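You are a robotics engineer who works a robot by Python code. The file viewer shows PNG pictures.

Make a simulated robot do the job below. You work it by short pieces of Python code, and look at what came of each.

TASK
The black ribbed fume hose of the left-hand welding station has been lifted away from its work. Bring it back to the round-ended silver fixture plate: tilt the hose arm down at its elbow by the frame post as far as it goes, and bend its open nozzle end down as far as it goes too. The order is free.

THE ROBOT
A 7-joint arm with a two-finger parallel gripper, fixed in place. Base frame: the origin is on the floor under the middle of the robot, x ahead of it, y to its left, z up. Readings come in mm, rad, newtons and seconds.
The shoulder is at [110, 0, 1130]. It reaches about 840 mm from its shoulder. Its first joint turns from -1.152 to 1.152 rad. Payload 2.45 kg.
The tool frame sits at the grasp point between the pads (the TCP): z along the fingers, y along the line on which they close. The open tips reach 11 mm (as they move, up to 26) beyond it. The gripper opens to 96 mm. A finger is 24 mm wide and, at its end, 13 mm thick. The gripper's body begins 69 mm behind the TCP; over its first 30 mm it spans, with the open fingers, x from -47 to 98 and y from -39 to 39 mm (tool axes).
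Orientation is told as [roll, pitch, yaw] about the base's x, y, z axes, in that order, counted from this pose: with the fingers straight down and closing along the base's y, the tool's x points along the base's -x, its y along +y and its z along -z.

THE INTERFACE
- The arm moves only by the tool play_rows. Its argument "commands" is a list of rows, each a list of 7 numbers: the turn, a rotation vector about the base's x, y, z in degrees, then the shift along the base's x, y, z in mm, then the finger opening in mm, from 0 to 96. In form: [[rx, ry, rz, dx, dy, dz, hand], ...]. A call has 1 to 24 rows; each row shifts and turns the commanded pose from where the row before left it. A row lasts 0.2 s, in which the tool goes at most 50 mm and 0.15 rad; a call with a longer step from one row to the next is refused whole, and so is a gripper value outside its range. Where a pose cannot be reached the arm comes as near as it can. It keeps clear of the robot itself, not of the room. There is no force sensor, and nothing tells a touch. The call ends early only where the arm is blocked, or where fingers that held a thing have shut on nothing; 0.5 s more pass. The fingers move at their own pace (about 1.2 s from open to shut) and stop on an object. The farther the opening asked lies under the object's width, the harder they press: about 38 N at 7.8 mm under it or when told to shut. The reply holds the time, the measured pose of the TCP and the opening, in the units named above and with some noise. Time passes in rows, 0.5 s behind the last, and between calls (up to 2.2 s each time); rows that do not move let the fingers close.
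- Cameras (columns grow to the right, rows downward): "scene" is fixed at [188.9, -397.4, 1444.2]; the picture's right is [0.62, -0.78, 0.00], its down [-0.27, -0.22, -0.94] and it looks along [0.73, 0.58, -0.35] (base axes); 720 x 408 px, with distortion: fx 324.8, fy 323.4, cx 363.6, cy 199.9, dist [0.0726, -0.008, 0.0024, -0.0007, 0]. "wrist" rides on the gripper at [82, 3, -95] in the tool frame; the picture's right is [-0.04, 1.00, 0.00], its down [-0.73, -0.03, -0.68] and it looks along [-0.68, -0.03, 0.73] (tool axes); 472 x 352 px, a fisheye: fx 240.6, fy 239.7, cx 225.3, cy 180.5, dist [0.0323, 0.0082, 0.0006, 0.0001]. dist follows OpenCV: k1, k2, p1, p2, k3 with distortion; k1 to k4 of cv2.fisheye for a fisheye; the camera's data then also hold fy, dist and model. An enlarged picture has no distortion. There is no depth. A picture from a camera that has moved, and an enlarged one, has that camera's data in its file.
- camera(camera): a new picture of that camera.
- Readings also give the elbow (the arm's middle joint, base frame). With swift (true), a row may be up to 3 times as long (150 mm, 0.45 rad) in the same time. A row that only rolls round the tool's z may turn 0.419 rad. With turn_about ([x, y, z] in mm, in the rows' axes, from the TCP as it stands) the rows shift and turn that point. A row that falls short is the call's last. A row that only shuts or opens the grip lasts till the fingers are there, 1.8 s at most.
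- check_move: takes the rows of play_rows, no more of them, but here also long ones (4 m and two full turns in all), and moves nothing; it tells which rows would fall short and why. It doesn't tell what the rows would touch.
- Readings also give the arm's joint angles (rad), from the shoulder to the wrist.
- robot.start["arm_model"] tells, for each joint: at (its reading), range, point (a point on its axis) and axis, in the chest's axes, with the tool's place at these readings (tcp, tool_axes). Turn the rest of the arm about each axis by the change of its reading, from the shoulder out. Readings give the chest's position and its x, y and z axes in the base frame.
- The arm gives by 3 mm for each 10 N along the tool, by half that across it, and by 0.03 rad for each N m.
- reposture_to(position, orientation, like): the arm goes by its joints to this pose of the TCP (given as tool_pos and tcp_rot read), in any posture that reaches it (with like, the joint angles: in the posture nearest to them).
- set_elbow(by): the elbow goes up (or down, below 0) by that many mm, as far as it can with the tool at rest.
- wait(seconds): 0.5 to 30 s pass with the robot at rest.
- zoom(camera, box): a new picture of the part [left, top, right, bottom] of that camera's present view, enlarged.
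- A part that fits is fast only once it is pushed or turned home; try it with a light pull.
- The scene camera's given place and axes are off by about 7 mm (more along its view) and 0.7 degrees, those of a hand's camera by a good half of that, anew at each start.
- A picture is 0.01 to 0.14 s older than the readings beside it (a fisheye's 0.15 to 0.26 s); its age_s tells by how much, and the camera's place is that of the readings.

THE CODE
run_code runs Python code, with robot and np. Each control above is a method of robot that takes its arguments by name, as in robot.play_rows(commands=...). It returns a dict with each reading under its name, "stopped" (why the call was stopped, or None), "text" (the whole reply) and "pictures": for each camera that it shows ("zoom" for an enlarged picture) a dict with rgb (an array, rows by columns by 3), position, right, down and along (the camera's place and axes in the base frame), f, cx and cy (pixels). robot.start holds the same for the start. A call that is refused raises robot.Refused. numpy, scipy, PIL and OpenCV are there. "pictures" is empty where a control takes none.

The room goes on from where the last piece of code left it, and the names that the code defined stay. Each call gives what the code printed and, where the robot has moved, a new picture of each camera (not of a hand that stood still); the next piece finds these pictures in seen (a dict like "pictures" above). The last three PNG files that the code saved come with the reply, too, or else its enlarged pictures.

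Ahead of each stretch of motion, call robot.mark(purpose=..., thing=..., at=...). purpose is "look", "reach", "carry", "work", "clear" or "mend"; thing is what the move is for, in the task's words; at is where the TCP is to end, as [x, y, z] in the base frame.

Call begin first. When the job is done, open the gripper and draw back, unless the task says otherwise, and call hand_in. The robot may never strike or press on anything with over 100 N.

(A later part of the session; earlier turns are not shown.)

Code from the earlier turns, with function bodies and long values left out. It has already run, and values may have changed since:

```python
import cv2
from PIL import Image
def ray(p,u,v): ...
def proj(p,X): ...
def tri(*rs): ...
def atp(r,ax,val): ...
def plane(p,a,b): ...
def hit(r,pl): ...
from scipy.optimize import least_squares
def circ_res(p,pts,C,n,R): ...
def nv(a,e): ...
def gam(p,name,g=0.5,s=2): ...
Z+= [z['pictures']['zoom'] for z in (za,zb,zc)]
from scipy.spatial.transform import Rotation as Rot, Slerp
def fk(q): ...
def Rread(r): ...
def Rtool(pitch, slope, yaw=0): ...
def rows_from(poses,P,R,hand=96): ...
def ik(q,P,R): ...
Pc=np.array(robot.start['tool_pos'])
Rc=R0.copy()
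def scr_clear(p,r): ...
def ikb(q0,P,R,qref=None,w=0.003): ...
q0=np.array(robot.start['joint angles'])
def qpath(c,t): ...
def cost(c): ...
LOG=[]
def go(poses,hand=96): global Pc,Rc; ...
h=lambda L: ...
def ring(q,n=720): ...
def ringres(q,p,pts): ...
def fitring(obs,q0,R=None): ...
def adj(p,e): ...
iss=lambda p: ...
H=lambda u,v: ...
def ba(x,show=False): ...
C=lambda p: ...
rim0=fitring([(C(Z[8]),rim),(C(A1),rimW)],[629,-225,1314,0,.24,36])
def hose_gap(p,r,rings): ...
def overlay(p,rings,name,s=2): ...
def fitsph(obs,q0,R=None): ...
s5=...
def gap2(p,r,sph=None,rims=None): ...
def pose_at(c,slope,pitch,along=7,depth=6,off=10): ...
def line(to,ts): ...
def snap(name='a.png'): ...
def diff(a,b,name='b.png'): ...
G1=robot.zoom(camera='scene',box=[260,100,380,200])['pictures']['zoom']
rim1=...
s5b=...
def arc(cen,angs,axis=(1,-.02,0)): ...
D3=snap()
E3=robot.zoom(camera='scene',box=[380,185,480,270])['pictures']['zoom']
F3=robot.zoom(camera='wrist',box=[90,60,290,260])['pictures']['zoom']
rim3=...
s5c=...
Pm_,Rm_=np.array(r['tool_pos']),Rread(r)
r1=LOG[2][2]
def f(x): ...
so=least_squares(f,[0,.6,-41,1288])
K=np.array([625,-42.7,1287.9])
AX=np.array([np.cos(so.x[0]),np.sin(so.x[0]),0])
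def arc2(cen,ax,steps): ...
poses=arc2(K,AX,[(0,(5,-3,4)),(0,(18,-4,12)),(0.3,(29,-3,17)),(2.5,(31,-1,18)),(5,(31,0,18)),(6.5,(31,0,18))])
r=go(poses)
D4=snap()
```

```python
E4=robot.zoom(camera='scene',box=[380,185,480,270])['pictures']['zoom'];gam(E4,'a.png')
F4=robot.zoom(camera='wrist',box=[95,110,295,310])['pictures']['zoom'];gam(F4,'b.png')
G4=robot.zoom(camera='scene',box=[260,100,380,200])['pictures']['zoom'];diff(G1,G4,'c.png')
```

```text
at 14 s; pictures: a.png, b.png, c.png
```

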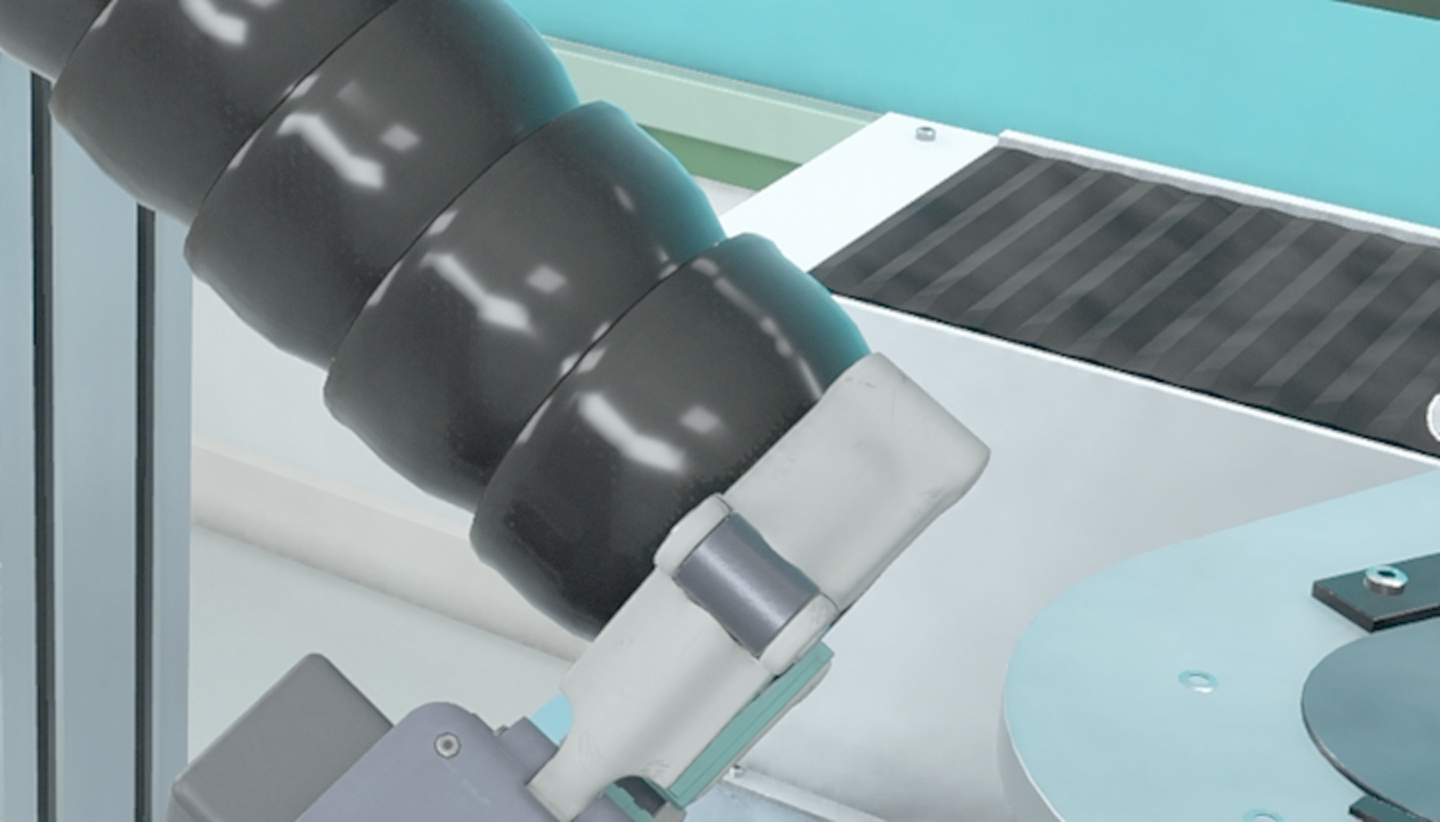

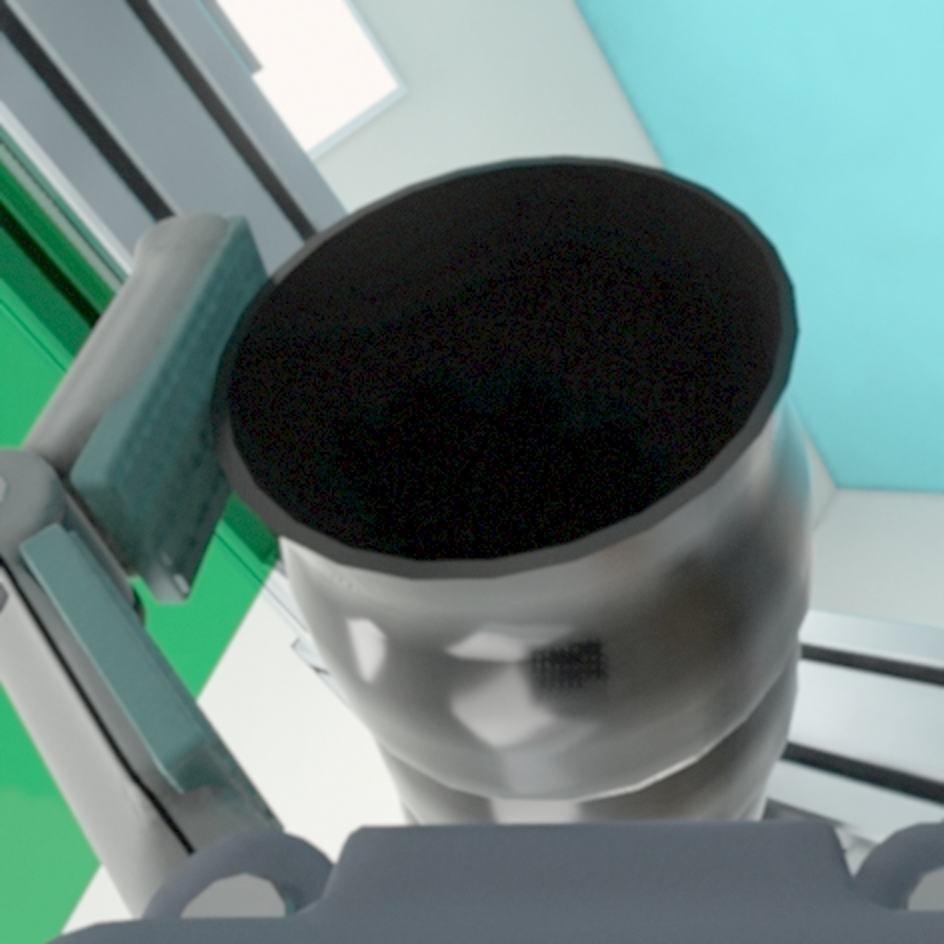

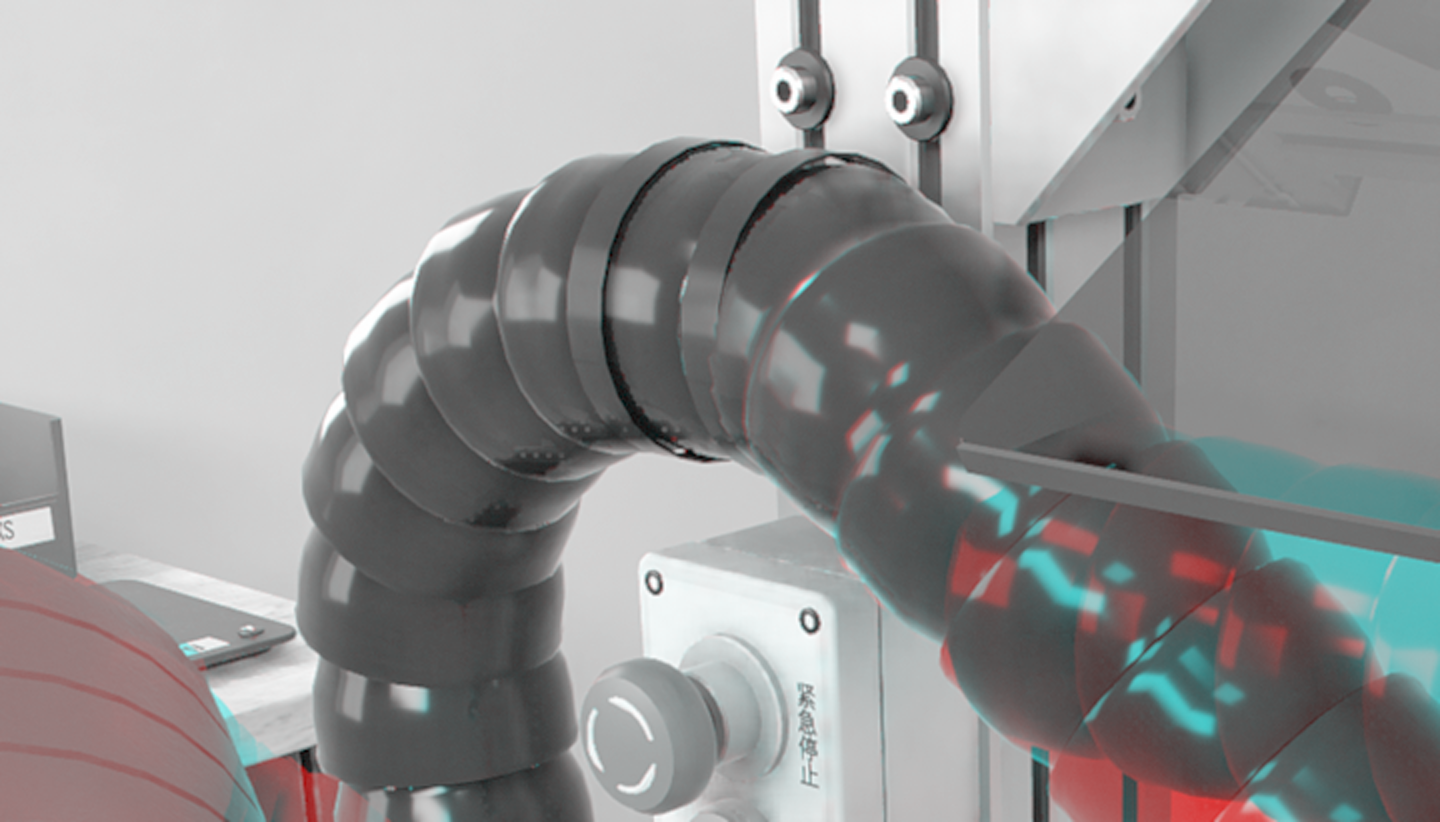

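```python
gr=lambda p:(cv2.cvtColor(p['rgb'],cv2.COLOR_RGB2GRAY).astype(np.float32)/255)**.6
def shift(a,b,box):
    l,t,r_,b_=[int(v/2) for v in box];A=cv2.resize(gr(a),None,fx=8,fy=8,interpolation=cv2.INTER_CUBIC);B=cv2.resize(gr(b),None,fx=8,fy=8,interpolation=cv2.INTER_CUBIC)
    m=9;res=cv2.matchTemplate(B[(t-m)*8:(b_+m)*8,(l-m)*8:(r_+m)*8],A[t*8:b_*8,l*8:r_*8],cv2.TM_CCOEFF_NORMED)
    _,v,_,loc=cv2.minMaxLoc(res);return np.array(loc)/8-m,round(v,2)
for n,bx in [('screw',(870,60,950,140)),('ball0',(605,260,670,325)),('ball1',(722,265,748,320)),('ribA top',(790,215,950,300)),('segA hl',(760,330,830,415)),('segA hl2',(835,315,880,365)),('segB hl',(900,385,935,420)),('ribB',(815,470,870,580)),('ribB top',(1000,300,1090,360))]:
    print(n,shift(Z[11],G1,bx),shift(Z[11],G4,bx))
for d in np.eye(3): print(d,proj(C(G1),K+d)-proj(C(G1),K))
rim4=fitring([(C(F4),h([(213,410),(228,335),(300,245),(400,188),(480,163),(570,156),(660,168),(740,205),(785,265),(799,330),(780,410),(720,480),(620,542),(520,572),(420,579),(320,555),(245,505)]))],rim3+[5,8,-10,0,-.05,0],R=35.6)
s5d=fitsph([(E4,h([(800,268),(850,318),(520,595),(570,628)])),(F4,h([(285,575),(305,640),(811,500),(810,580),(800,430)]))],s5c,R=38)
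s4d=fitsph([(E4,h([(660,145),(705,195),(385,455),(440,495)]))],s5c+[0,30,20,0],R=38)
s5e=fitsph([(E4,h([(800,268),(850,318),(520,595),(570,628)]))],s5c,R=38)
for rm,sp in((rim0,s5),(rim1,s5b),(rim3,s5c),(rim4,s5d)):
    d=sp[:3]-K;print('arm el',np.degrees(np.arcsin(d[2]/np.linalg.norm(d))).round(1),'az',np.degrees(np.arctan2(d[0],-d[1])).round(1),'rim az/el',np.degrees(rm[3:5]))
Pm_,Rm_=np.array(r['tool_pos']),Rread(r)
print('bulge in tool',(s5d[:3]-Pm_)@Rm_,'rim in tool',(rim4[:3]-Pm_)@Rm_,'axis',nv(*rim4[3:5])@Rm_)
```

```text
screw (array([0.12, 0.25]), 1.0) (array([0.38, 0.38]), 1.0)
ball0 (array([0.38, 0.12]), 1.0) (array([0.5 , 0.25]), 1.0)
ball1 (array([0.38, 0.62]), 0.99) (array([0.62, 0.5 ]), 0.98)
ribA top (array([2.12, 0.75]), 0.98) (array([4., 1.]), 0.96)
segA hl (array([2., 0.]), 0.98) (array([3.38, 0.  ]), 0.96)
segA hl2 (array([ 1.75, -0.38]), 0.99) (array([ 2.75, -0.62]), 0.98)
segB hl (array([3.62, 0.5 ]), 0.99) (array([5.88, 0.75]), 0.98)
ribB (array([3.75, 0.5 ]), 0.99) (array([6.25, 1.  ]), 0.99)
ribB top (array([ 1.5 , -0.88]), 0.99) (array([ 2.62, -1.62]), 0.98)
[1. 0. 0.] [[ 1.43 -0.49]]
[0. 1. 0.] [[-1.77 -0.39]]
[0. 0. 1.] [[-0.01 -2.2 ]]
[ 634.45 -202.74 1185.89] az,el [ -1.88 -27.93] R 35.6 rms 0.17
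[ 633.87 -168.4  1202.65   37.76] 0.43
[ 646.34 -131.79 1213.22   38.  ] 0.1
[ 638.04 -165.73 1200.63   38.  ] 0.16
arm el 6.8 az -3.5 rim az/el [-4.63 14.82]
arm el 1.9 az -1.5 rim az/el [-4.49 10.27]
arm el -29.7 az 2.1 rim az/el [ -3.05 -22.2 ]
arm el -34.1 az 4.0 rim az/el [ -1.88 -27.93]
bulge in tool [-32.31 -10.37  -8.55] rim in tool [  5.81 -12.84  -7.39] axis [ 1.   -0.06 -0.02]
at 14 s; pictures: none, as the robot has not moved
```

```python
def dev(r):
    d=np.array(r['tool_pos'])-Pc;a=Rot.from_matrix(Rread(r)@Rc.T).as_rotvec(degrees=True)
    print('dev tool',Rc.T@d,'rot tool',Rc.T@a,r['joint angles'],r['chest position'],r['clock'])
rw=robot.wait(seconds=1.5);dev(r);dev(rw)
E5=robot.zoom(camera='scene',box=[380,185,480,270])['pictures']['zoom'];diff(E4,E5,'a.png')
F5=robot.zoom(camera='wrist',box=[95,110,295,310])['pictures']['zoom'];diff(F4,F5,'b.png')
G5=robot.zoom(camera='scene',box=[300,110,460,260])['pictures']['zoom'];gam(G5,'c.png')
for P_,R_,r_ in LOG:
    d=np.array(r_['tool_pos'])-P_;a=Rot.from_matrix(Rread(r_)@R_.T).as_rotvec(degrees=True)
    p2,R2,_=fk(r_['joint angles'])
    print(R_.T@d,R_.T@a,'fk',R_.T@(p2-P_),R_.T@Rot.from_matrix(R2@R_.T).as_rotvec(degrees=True))
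```

```text
dev tool [-0.42 -6.91  3.69] rot tool [ 0.32 -0.24 -0.72] [0.721, 0.791, 0.417, 2.005, -0.258, -1.595, -1.185] [109.7, 1.3, 1130.9] 13.8
dev tool [-0.36 -6.69  3.91] rot tool [ 0.07 -0.17 -0.7 ] [0.721, 0.789, 0.417, 2.005, -0.26, -1.592, -1.183] [109.7, 1.3, 1130.9] 15.3
[-0.05 -0.3   2.03] [ 0.09 -0.12  0.16] fk [-0.32  0.12  1.5 ] [ 0.04 -0.05  0.14]
[-1.08  0.21  1.72] [ 0.   -0.18  0.05] fk [-0.97  0.56  1.75] [ 0.07 -0.18  0.03]
[-0.54 -2.32  0.77] [ 0.36 -0.12  0.04] fk [ 0.4  -1.33  1.2 ] [ 0.41 -0.12  0.02]
[-1.17 -0.25  0.79] [ 0.23 -0.01 -0.02] fk [-0.32 -1.14  1.11] [ 0.21  0.04 -0.05]
[-0.38 -0.51  1.33] [-0.18 -0.02 -0.  ] fk [-0.43 -0.95  1.08] [-0.03 -0.08  0.05]
[-0.42 -6.91  3.69] [ 0.32 -0.24 -0.72] fk [-0.4  -6.1   3.73] [ 0.32 -0.13 -0.78]
at 15 s; pictures: scene, wrist, a.png, b.png, c.png
```

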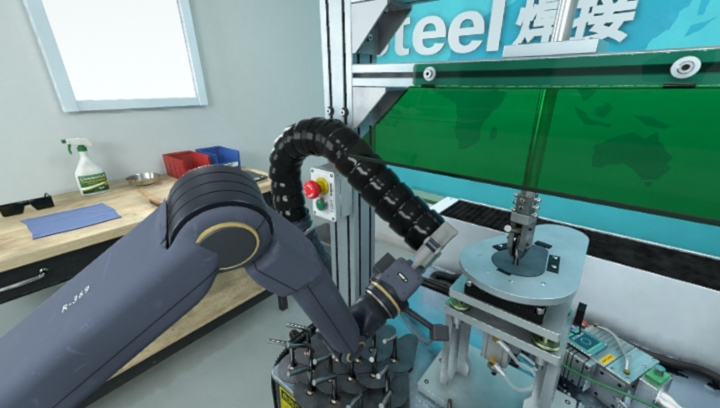

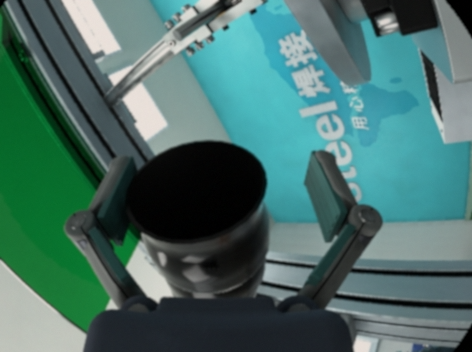

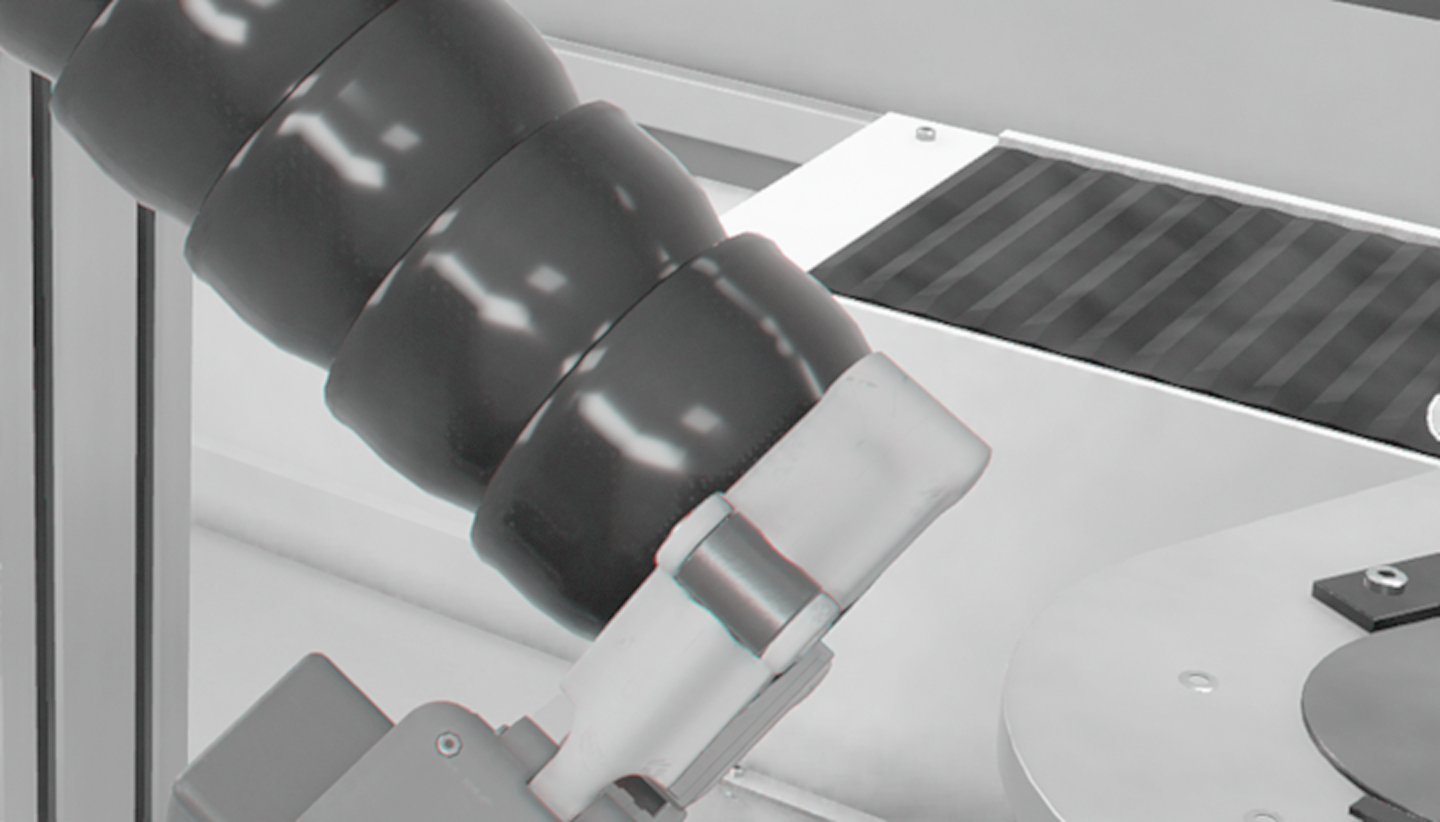

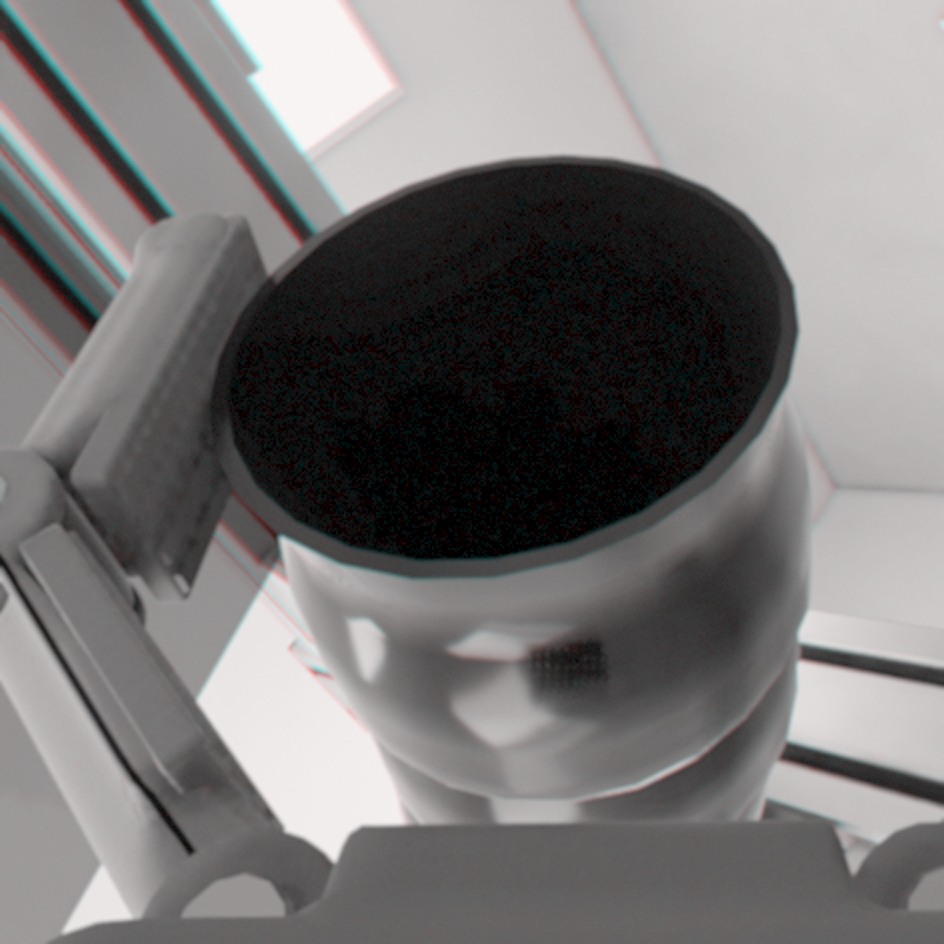

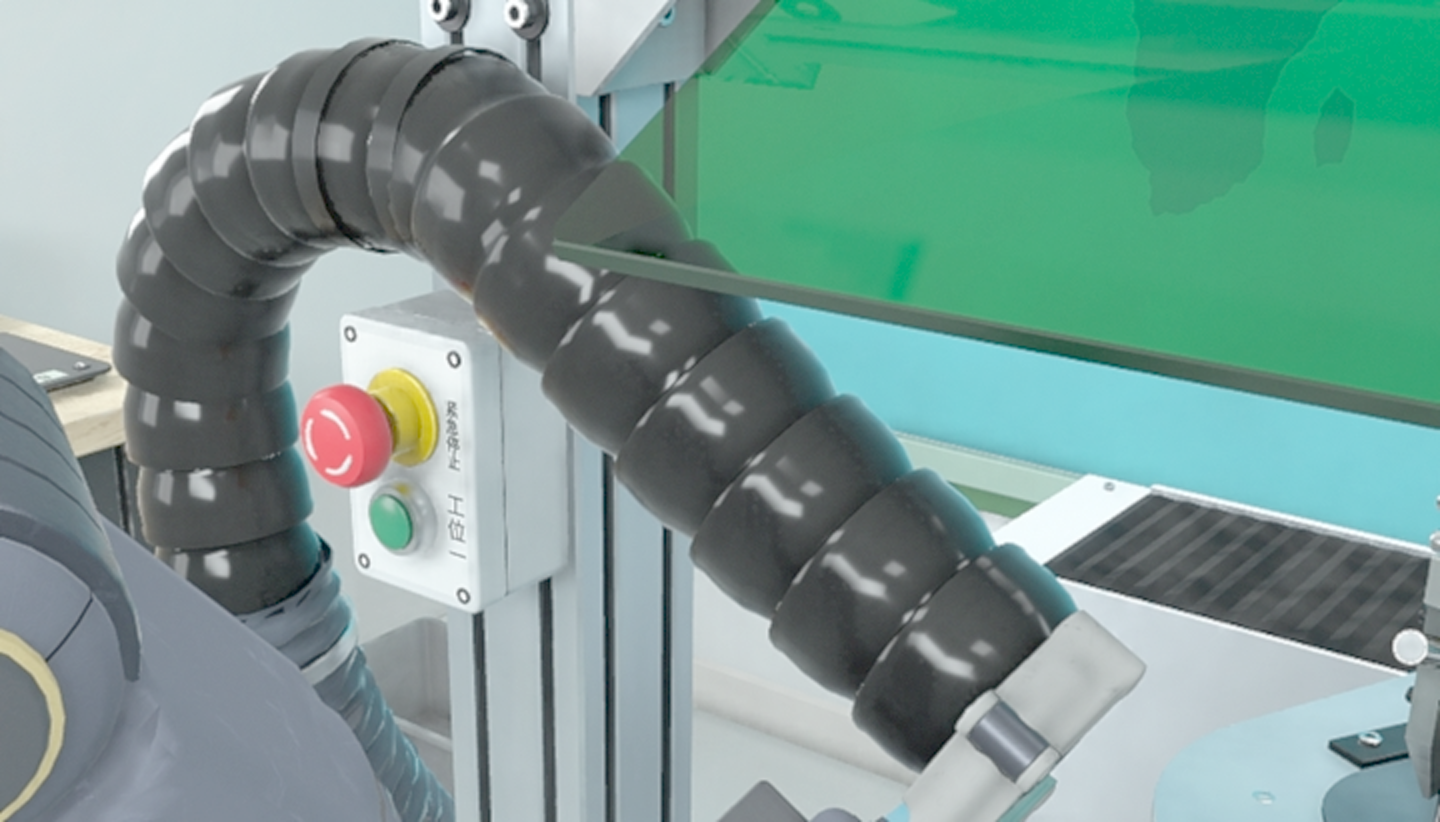

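```python
N5=s5d[:3].copy();AXN=np.array([1,-.04,0.]);AXN/=np.linalg.norm(AXN)
poses=arc2(N5,AXN,[(2,(0,-.8,0)),(5,(0.5,-2,-.5)),(8,(1,-3.2,-1)),(10,(1,-4,-1))])
robot.mark(purpose='work',thing='open nozzle end of the fume hose',at=[float(v) for v in poses[-1][0]])
r=go(poses);dev(r)
E6=robot.zoom(camera='scene',box=[380,185,480,270])['pictures']['zoom'];diff(E5,E6,'a.png')
F6=robot.zoom(camera='wrist',box=[95,110,295,310])['pictures']['zoom'];gam(F6,'b.png')
G6=robot.zoom(camera='scene',box=[300,110,460,260])['pictures']['zoom'];diff(G5,G6,'c.png')
```

```text
clock: 16.6
tool_pos: [645.9, -190.2, 1183.5]
tcp_rot: [-2.134, -0.695, 1.605]
width: 96.1
joint angles: [0.738, 0.773, 0.494, 2.039, -0.155, -1.573, -1.094]
elbow: [297.4, -154.2, 1344.4]
joints allow a turn about the tool's z of: [4.538, -3.84]
chest position: [109.6, 1.4, 1130.9]
chest axes: [[1.0, 0.0, 0.0004], [0.0, 1.0, 0.0], [-0.0004, 0.0, 1.0]]
cmd [ 644.83 -187.88 1173.91] dev [ 1.07 -2.32  9.59] dev tool [-4.48 -6.95  5.48] rot dev [-0.96 -0.35 -0.47]
dev tool [-4.48 -6.95  5.48] rot tool [ 0.55 -0.38 -0.91] [0.738, 0.773, 0.494, 2.039, -0.155, -1.573, -1.094] [109.6, 1.4, 1130.9] 16.6
at 17 s; pictures: scene, wrist, a.png, b.png, c.png
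```

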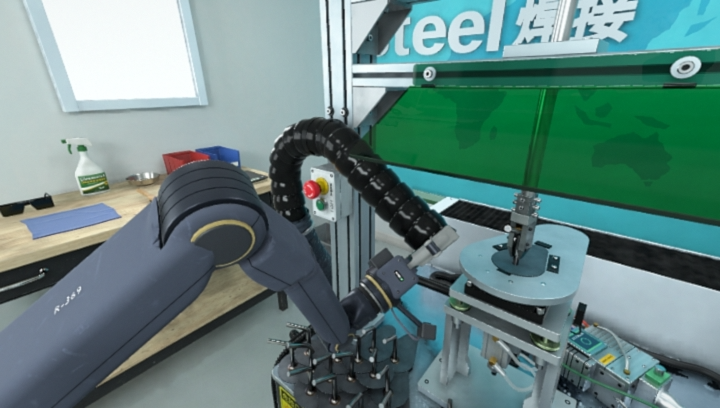

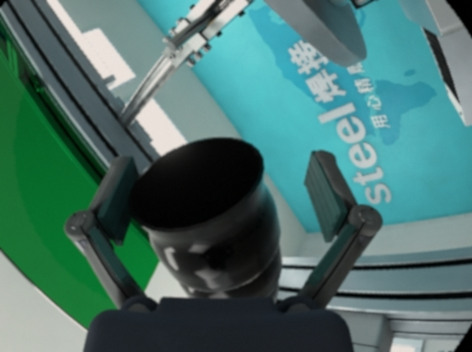

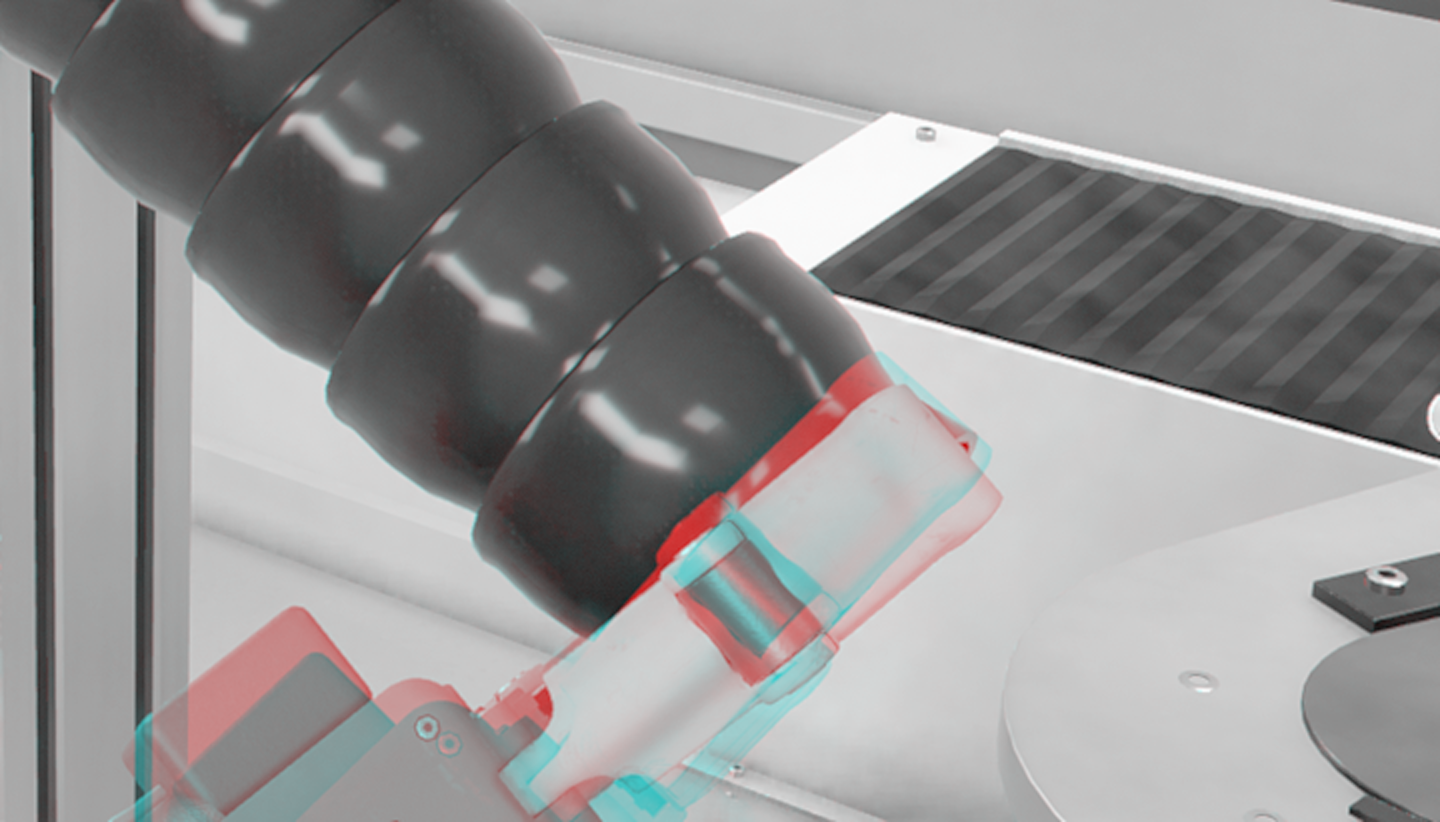

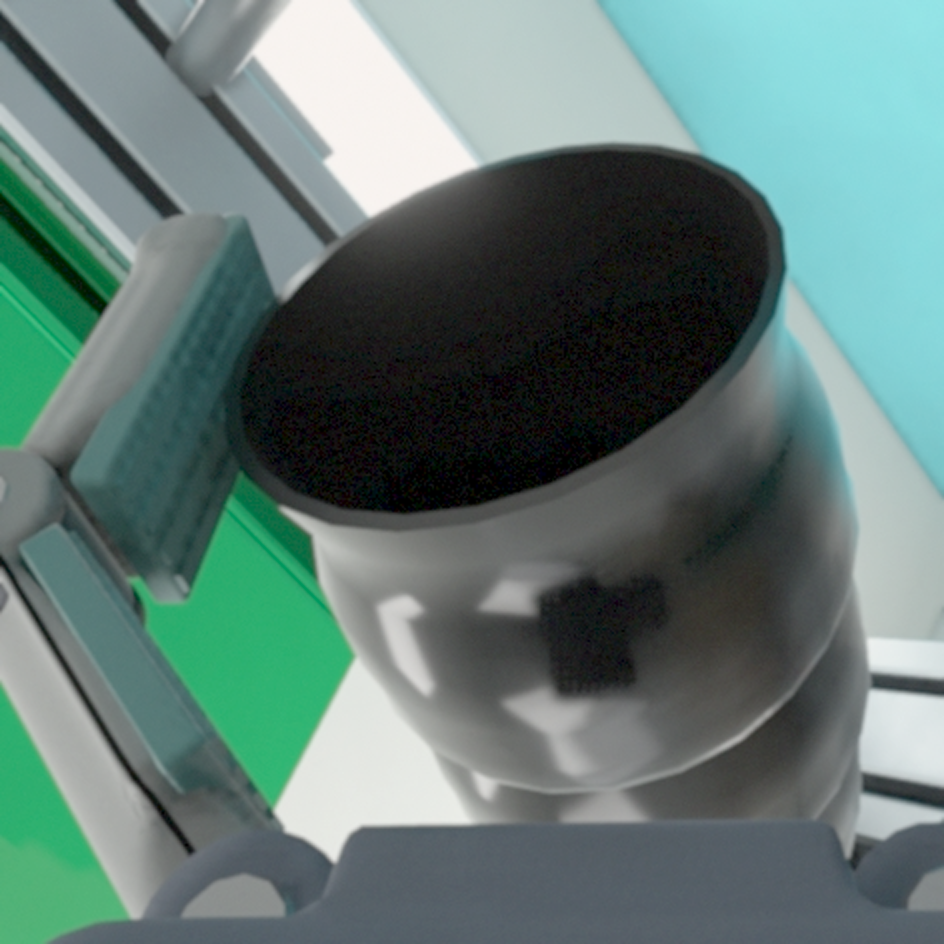

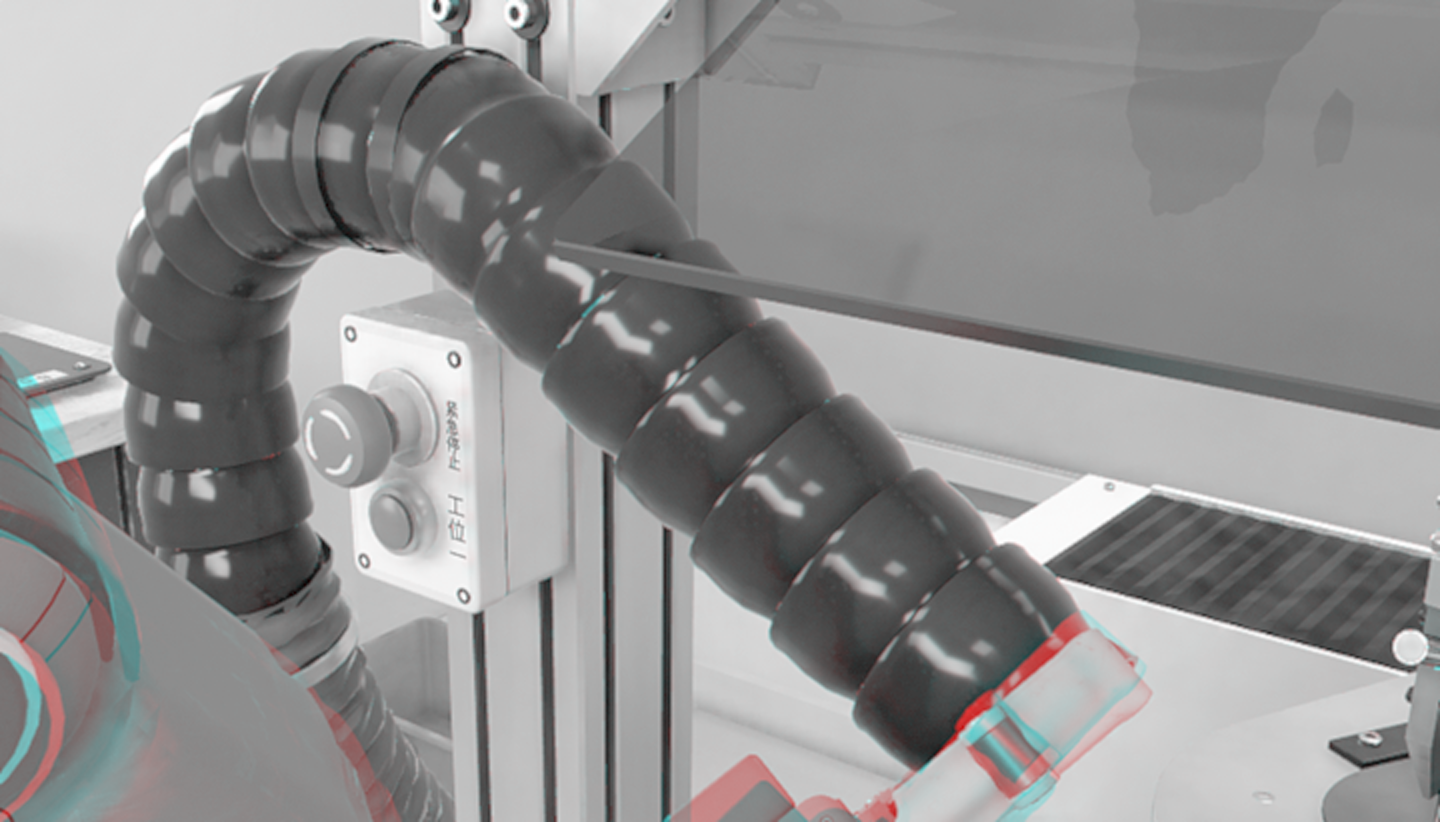

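```python
def jac(q,pt=np.zeros(3)):
    q=np.array(q,float);p,r_,_=fk(q);J=np.zeros((6,7))
    for i in range(7):
        d=q.copy();d[i]+=1e-5;p2,r2,_=fk(d);J[:,i]=np.r_[(p2+r2@pt-p-r_@pt)/1000,Rot.from_matrix(r2@r_.T).as_rotvec()]/1e-5
    return J
np.set_printoptions(precision=2,linewidth=150)
for P_,R_,r_ in LOG:
    q=np.array(r_['joint angles']);J=jac(q);p2,R2,_=fk(q)
    e=np.r_[(p2-P_)/1000,Rot.from_matrix(R2@R_.T).as_rotvec()]
    n=np.linalg.svd(J)[2][-1];dq=np.linalg.pinv(J)@e
    print('dq mrad',dq*1000,'null',n,'tau for 10N normal',jac(q,np.array([5,-48,-7.]))[:3].T@(-10*R_[:,1]),'tang',jac(q,np.array([5,-48,-7.]))[:3].T@(-10*R_[:,0]))
print(jac(q0))
```

```text
dq mrad [-2.07  0.35  2.15 -3.19  2.48  2.87  2.61] null [-0.62 -0.03 -0.71 -0.    0.15 -0.22  0.2 ] tau for 10N normal [ 0.25 -4.11  0.63 -1.54  0.17 -2.09 -0.05] tang [-3.72 -0.34  2.74  1.51 -1.99 -0.16 -0.48]
dq mrad [-2.9   2.62  1.05 -5.95 -0.94  2.79  0.05] null [-0.57 -0.06 -0.73 -0.    0.2  -0.2   0.26] tau for 10N normal [ 0.23 -5.01  0.86 -2.23  0.24 -2.08 -0.05] tang [-4.67 -0.33  2.99  1.32 -2.09 -0.24 -0.48]
dq mrad [ 0.45  2.19  0.9  -6.17 -1.62 -3.76  2.36] null [-0.58 -0.06 -0.73 -0.    0.15 -0.18  0.26] tau for 10N normal [ 0.3  -5.15  0.75 -2.62  0.33 -2.06 -0.05] tang [-4.83 -0.6   3.4   1.21 -2.11 -0.34 -0.48]
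dq mrad [-0.87 -1.22  1.27 -2.44  3.27  0.27 -0.83] null [-0.57 -0.1  -0.7  -0.    0.18 -0.14  0.34] tau for 10N normal [ 1.82 -4.63 -0.27 -2.56  0.53 -2.03 -0.05] tang [-4.77 -1.92  3.53  0.38 -2.04 -0.53 -0.48]
dq mrad [ 0.95 -3.23  0.46 -2.03 -1.06  4.96  2.75] null [-0.56 -0.15 -0.68  0.    0.2  -0.11  0.4 ] tau for 10N normal [ 2.72 -4.06 -0.83 -2.39  0.65 -1.99 -0.05] tang [-4.42 -2.69  3.48 -0.1  -1.98 -0.65 -0.48]
dq mrad [  3.61 -13.31  -2.88  -5.3    0.77  10.27  -2.98] null [-0.52 -0.17 -0.66  0.    0.26 -0.11  0.42] tau for 10N normal [ 3.39 -3.93 -1.09 -2.37  0.81 -1.93 -0.04] tang [-4.3  -3.17  3.28 -0.31 -1.92 -0.81 -0.48]
dq mrad [  1.66 -17.43  -0.49  -8.01   2.76  11.94  -6.21] null [-0.52 -0.2  -0.66  0.    0.24 -0.07  0.44] tau for 10N normal [ 4.01 -3.34 -1.65 -2.31  0.99 -1.84 -0.04] tang [-3.76 -3.82  3.21 -0.79 -1.85 -0.99 -0.48]
[[-0.04  0.21  0.04 -0.11  0.03 -0.21  0.  ]
 [-0.25 -0.02  0.28  0.02  0.21  0.03 -0.  ]
 [ 0.   -0.25  0.   -0.28 -0.    0.    0.  ]
 [-0.    0.07 -0.17  0.13  0.96  0.14 -0.  ]
 [-0.    1.    0.01  0.99 -0.13  0.99 -0.  ]
 [-1.   -0.    0.98  0.01  0.26 -0.   -1.  ]]
at 17 s; pictures: none, as the robot has not moved
```

```python
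Gs=[robot.zoom(camera='scene',box=[260,100,380,200])['pictures']['zoom'] for _ in range(3)]
G7=dict(Gs[0]);G7['rgb']=np.mean([g['rgb'] for g in Gs],0).astype(np.uint8)
def crop(p,box,s,g=.5):
    l,t,r_,b=box;return cv2.resize((255*(p['rgb'][t:b,l:r_]/255.)**g).astype(np.uint8),None,fx=s,fy=s,interpolation=cv2.INTER_CUBIC)
bx=(320,60,620,360)
Image.fromarray(crop(Z[11],bx,4)).save('a.png');Image.fromarray(crop(G7,bx,4)).save('b.png')
a=cv2.cvtColor(crop(Z[11],bx,4),cv2.COLOR_RGB2GRAY);b=cv2.cvtColor(crop(G7,bx,4),cv2.COLOR_RGB2GRAY)
Image.fromarray(np.dstack([a,b,b])).save('c.png')
for n,bx_ in [('screw',(900,110,950,155)),('hole',(1170,660,1225,700)),('hl2',(175,20,260,60)),('hl3',(270,105,425,195)),('hl4',(420,245,575,340)),('hl5',(570,385,725,475)),('corner3',(180,215,230,290)),('corner4',(315,350,370,430)),('corner5',(460,500,520,580)),('corner4r',(565,90,640,135)),('corner5r',(715,220,790,265))]:
    print(n,shift(E4,E6,bx_))
```

```text
screw (array([0.12, 0.12]), 1.0)
hole (array([0.  , 0.12]), 0.98)
hl2 (array([ 1.12, -0.12]), 1.0)
hl3 (array([ 1.12, -0.12]), 1.0)
hl4 (array([ 1.12, -0.38]), 1.0)
hl5 (array([ 1.12, -0.5 ]), 1.0)
corner3 (array([ 1.12, -0.12]), 1.0)
corner4 (array([ 1.38, -0.25]), 1.0)
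corner5 (array([ 1.5, -0.5]), 1.0)
corner4r (array([ 1.12, -0.25]), 1.0)
corner5r (array([ 1.12, -0.5 ]), 1.0)
at 17 s; pictures: a.png, b.png, c.png
```

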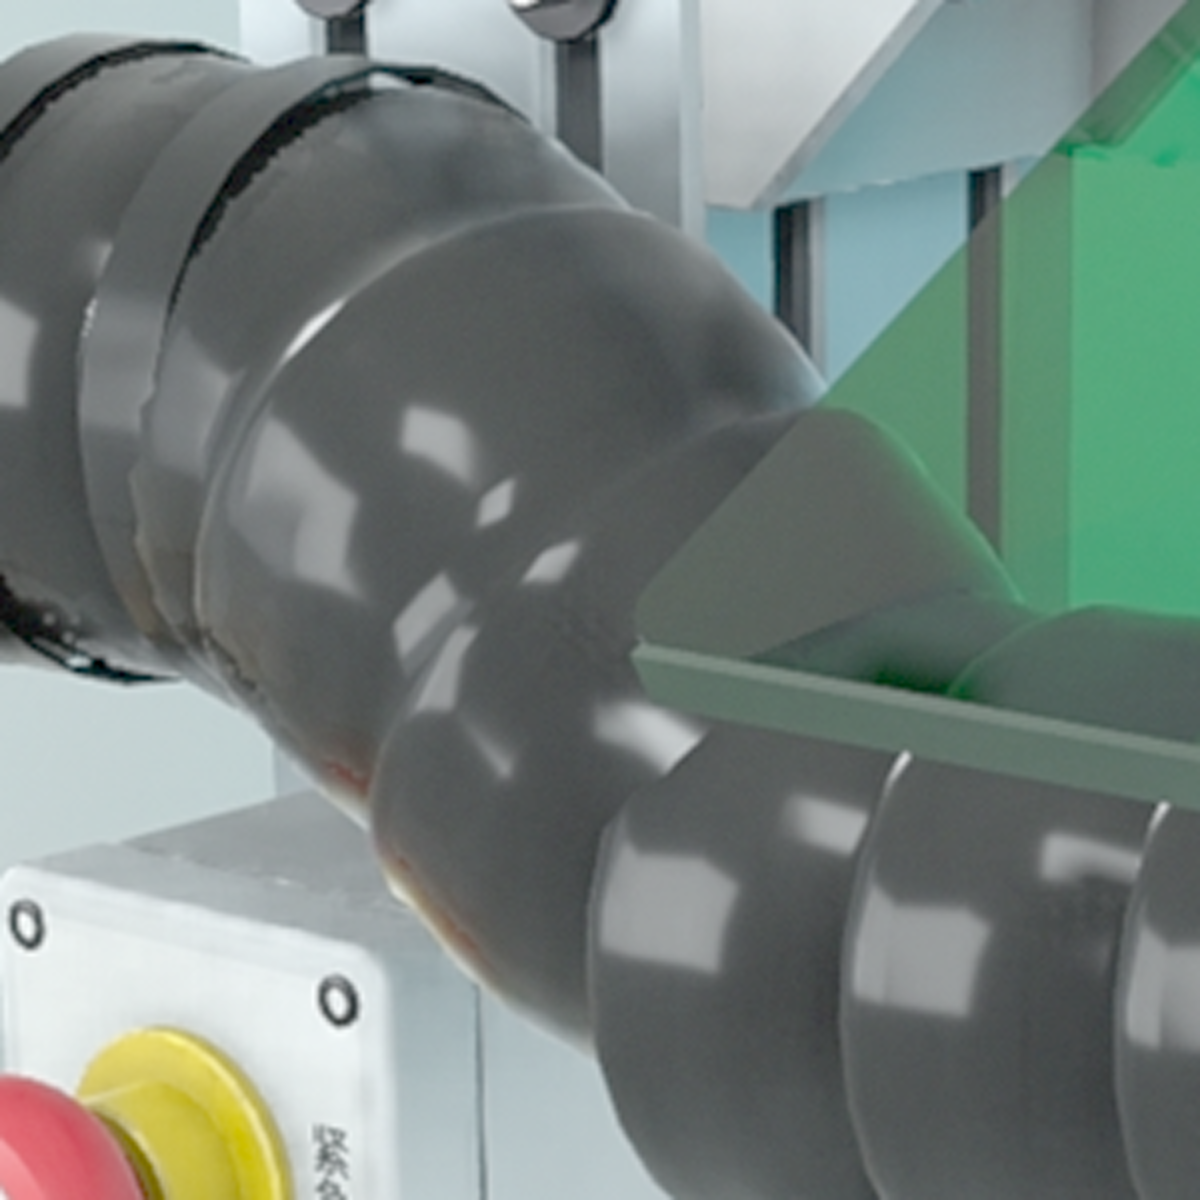

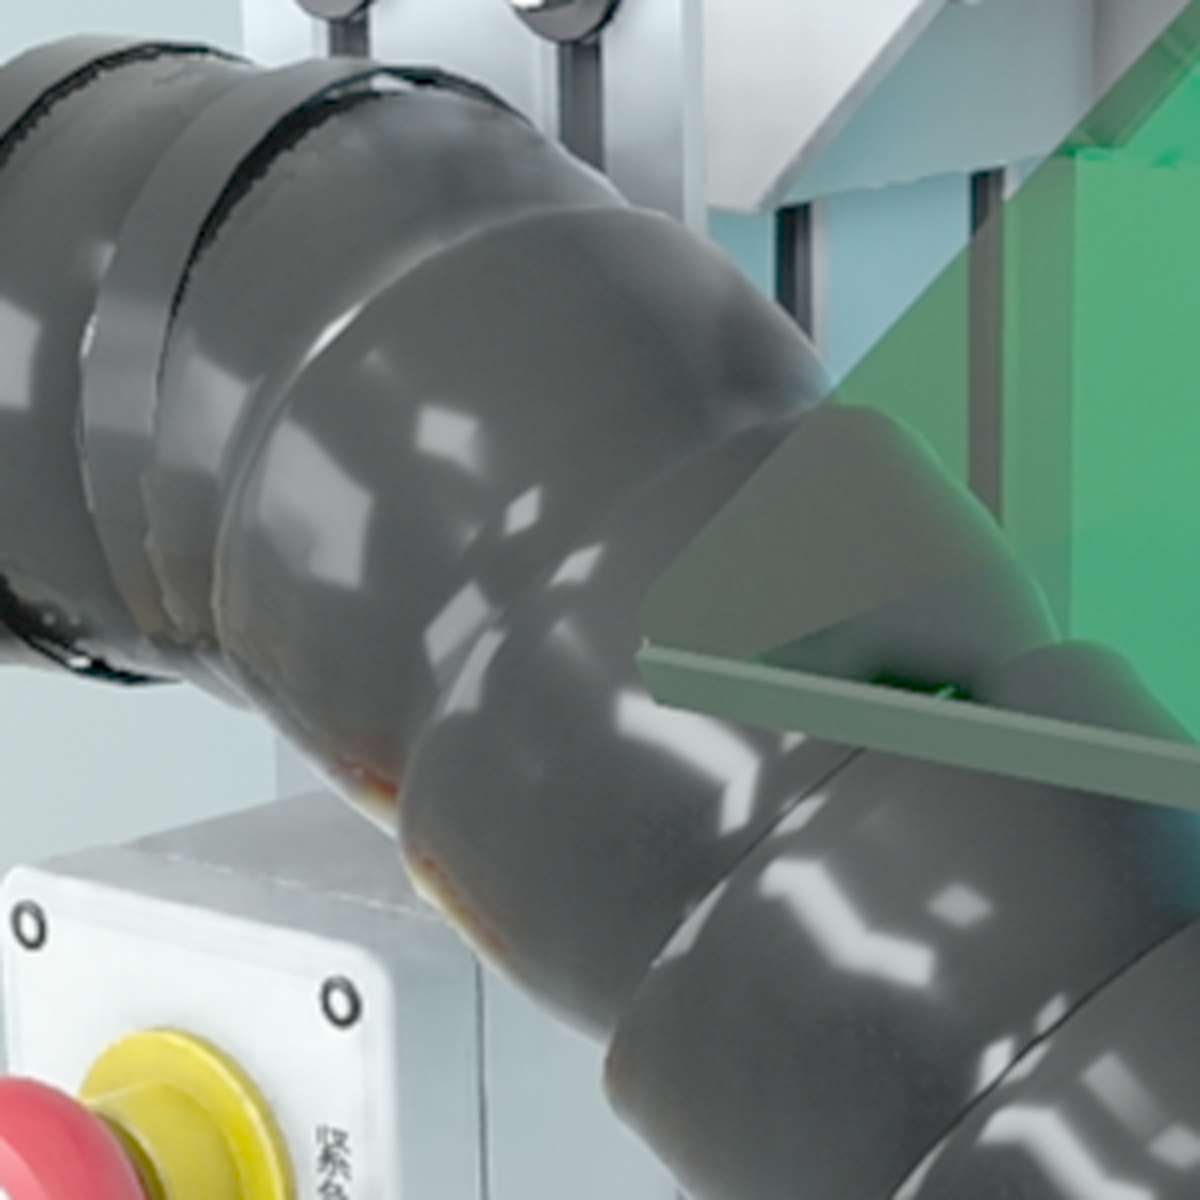

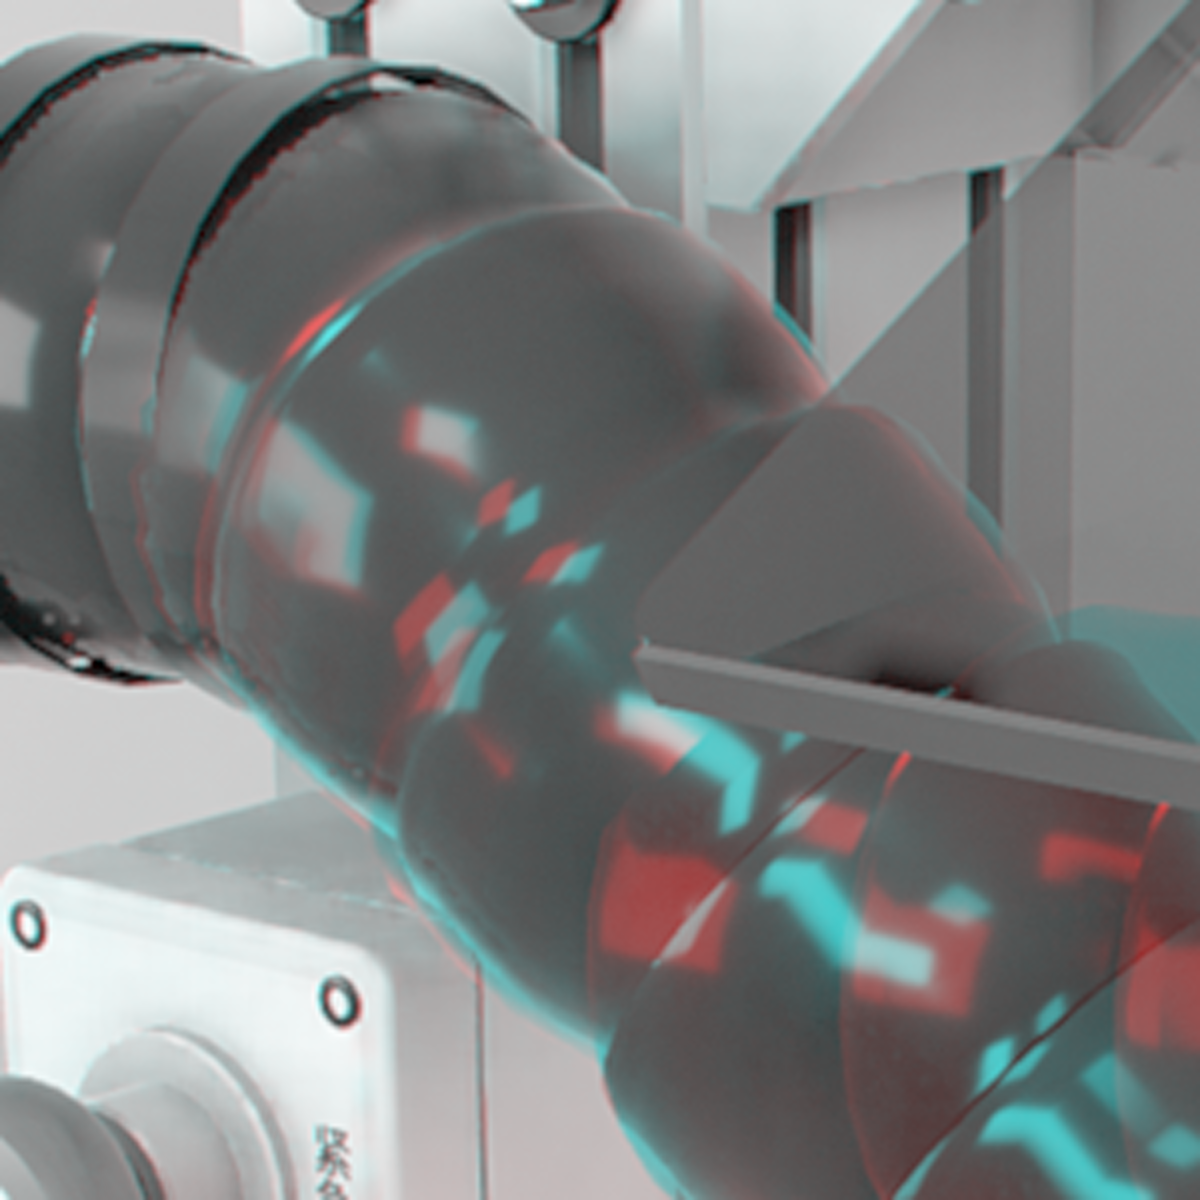

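```python
def err(L):
    P_,R_,r_=L;p2,R2,_=fk(r_['joint angles'])
    a=np.r_[np.array(r_['tool_pos'])-P_,Rot.from_matrix(Rread(r_)@R_.T).as_rotvec()];b=np.r_[p2-P_,Rot.from_matrix(R2@R_.T).as_rotvec()]
    return (a+b)/2
base=(err(LOG[0])+err(LOG[1]))/2
cp={2:(-2,-48,1),3:(-2,-48,5),4:(-2,-48,10),5:(6,-48,-7),6:(3,-48,-7)}
def model(L,pt,F,cj,adm):
    P_,R_,r_=L;pt=np.array(pt,float);q=r_['joint angles'];Fw=R_@F
    e=jac(q)@(cj*(jac(q,pt)[:3].T@Fw));e[:3]*=1000
    e[:3]+=adm*R_@(F*[.15,.15,.3]);e[3:]+=adm*R_@(0.03*np.cross(pt/1000,F));return e
for adm in (0,1):
    def f(x):
        cj=np.abs(np.array([x[0],x[0],x[1],x[1],x[2],x[2],x[2]]))*1e-3
        return np.concatenate([(model(LOG[i],cp[i],x[3+3*k:6+3*k],cj,adm)-(err(LOG[i])-base))/[.5,.5,.5,.002,.002,.002] for k,i in enumerate(cp)]+[[(x[0]-1)*(3 if adm==0 else 0)]])
    s_=least_squares(f,np.r_[1,1,1,np.tile([0,-10,0],5)]);print(adm,s_.cost,s_.x[:3],'\n',s_.x[3:].reshape(-1,3),'\n',s_.fun[:-1].reshape(-1,6))
```

```text
0 37.71616618321084 [ 1.16  0.54 -0.  ] 
 [[ -1.63  -9.76  -9.65]
 [ -1.04  -7.43  -7.34]
 [ -0.02  -6.12  -4.84]
 [ -0.72 -19.59   0.26]
 [ -7.91 -20.86   6.06]] 
 [[ 1.39  0.01  2.29 -1.39  1.18 -0.96]
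 [ 0.86 -1.44  2.2  -0.86  0.47  0.94]
 [ 0.67 -0.79  0.99 -0.75 -1.63 -0.78]
 [ 0.16 -0.29 -0.91  2.68 -2.9   0.2 ]
 [-1.33 -1.21 -2.12  3.4  -3.27  1.36]]
1 5.989488492328013 [0.85 2.32 0.  ] 
 [[  0.3   -3.74  -2.63]
 [ -0.02  -1.97  -1.85]
 [  0.98  -0.83   0.42]
 [ -1.88 -13.65  -1.06]
 [ -8.16 -14.78  -0.49]] 
 [[ 0.68 -0.25 -0.35 -0.29  0.21 -0.22]
 [ 0.53 -0.4  -0.47 -0.05 -0.    1.36]
 [ 1.65 -0.03 -0.78  0.48 -0.87  0.13]
 [ 0.29  0.2   0.02  0.79 -1.64  0.11]
 [-0.53  0.3  -0.15 -0.63 -0.23  0.12]]
at 17 s; pictures: none, as the robot has not moved
```

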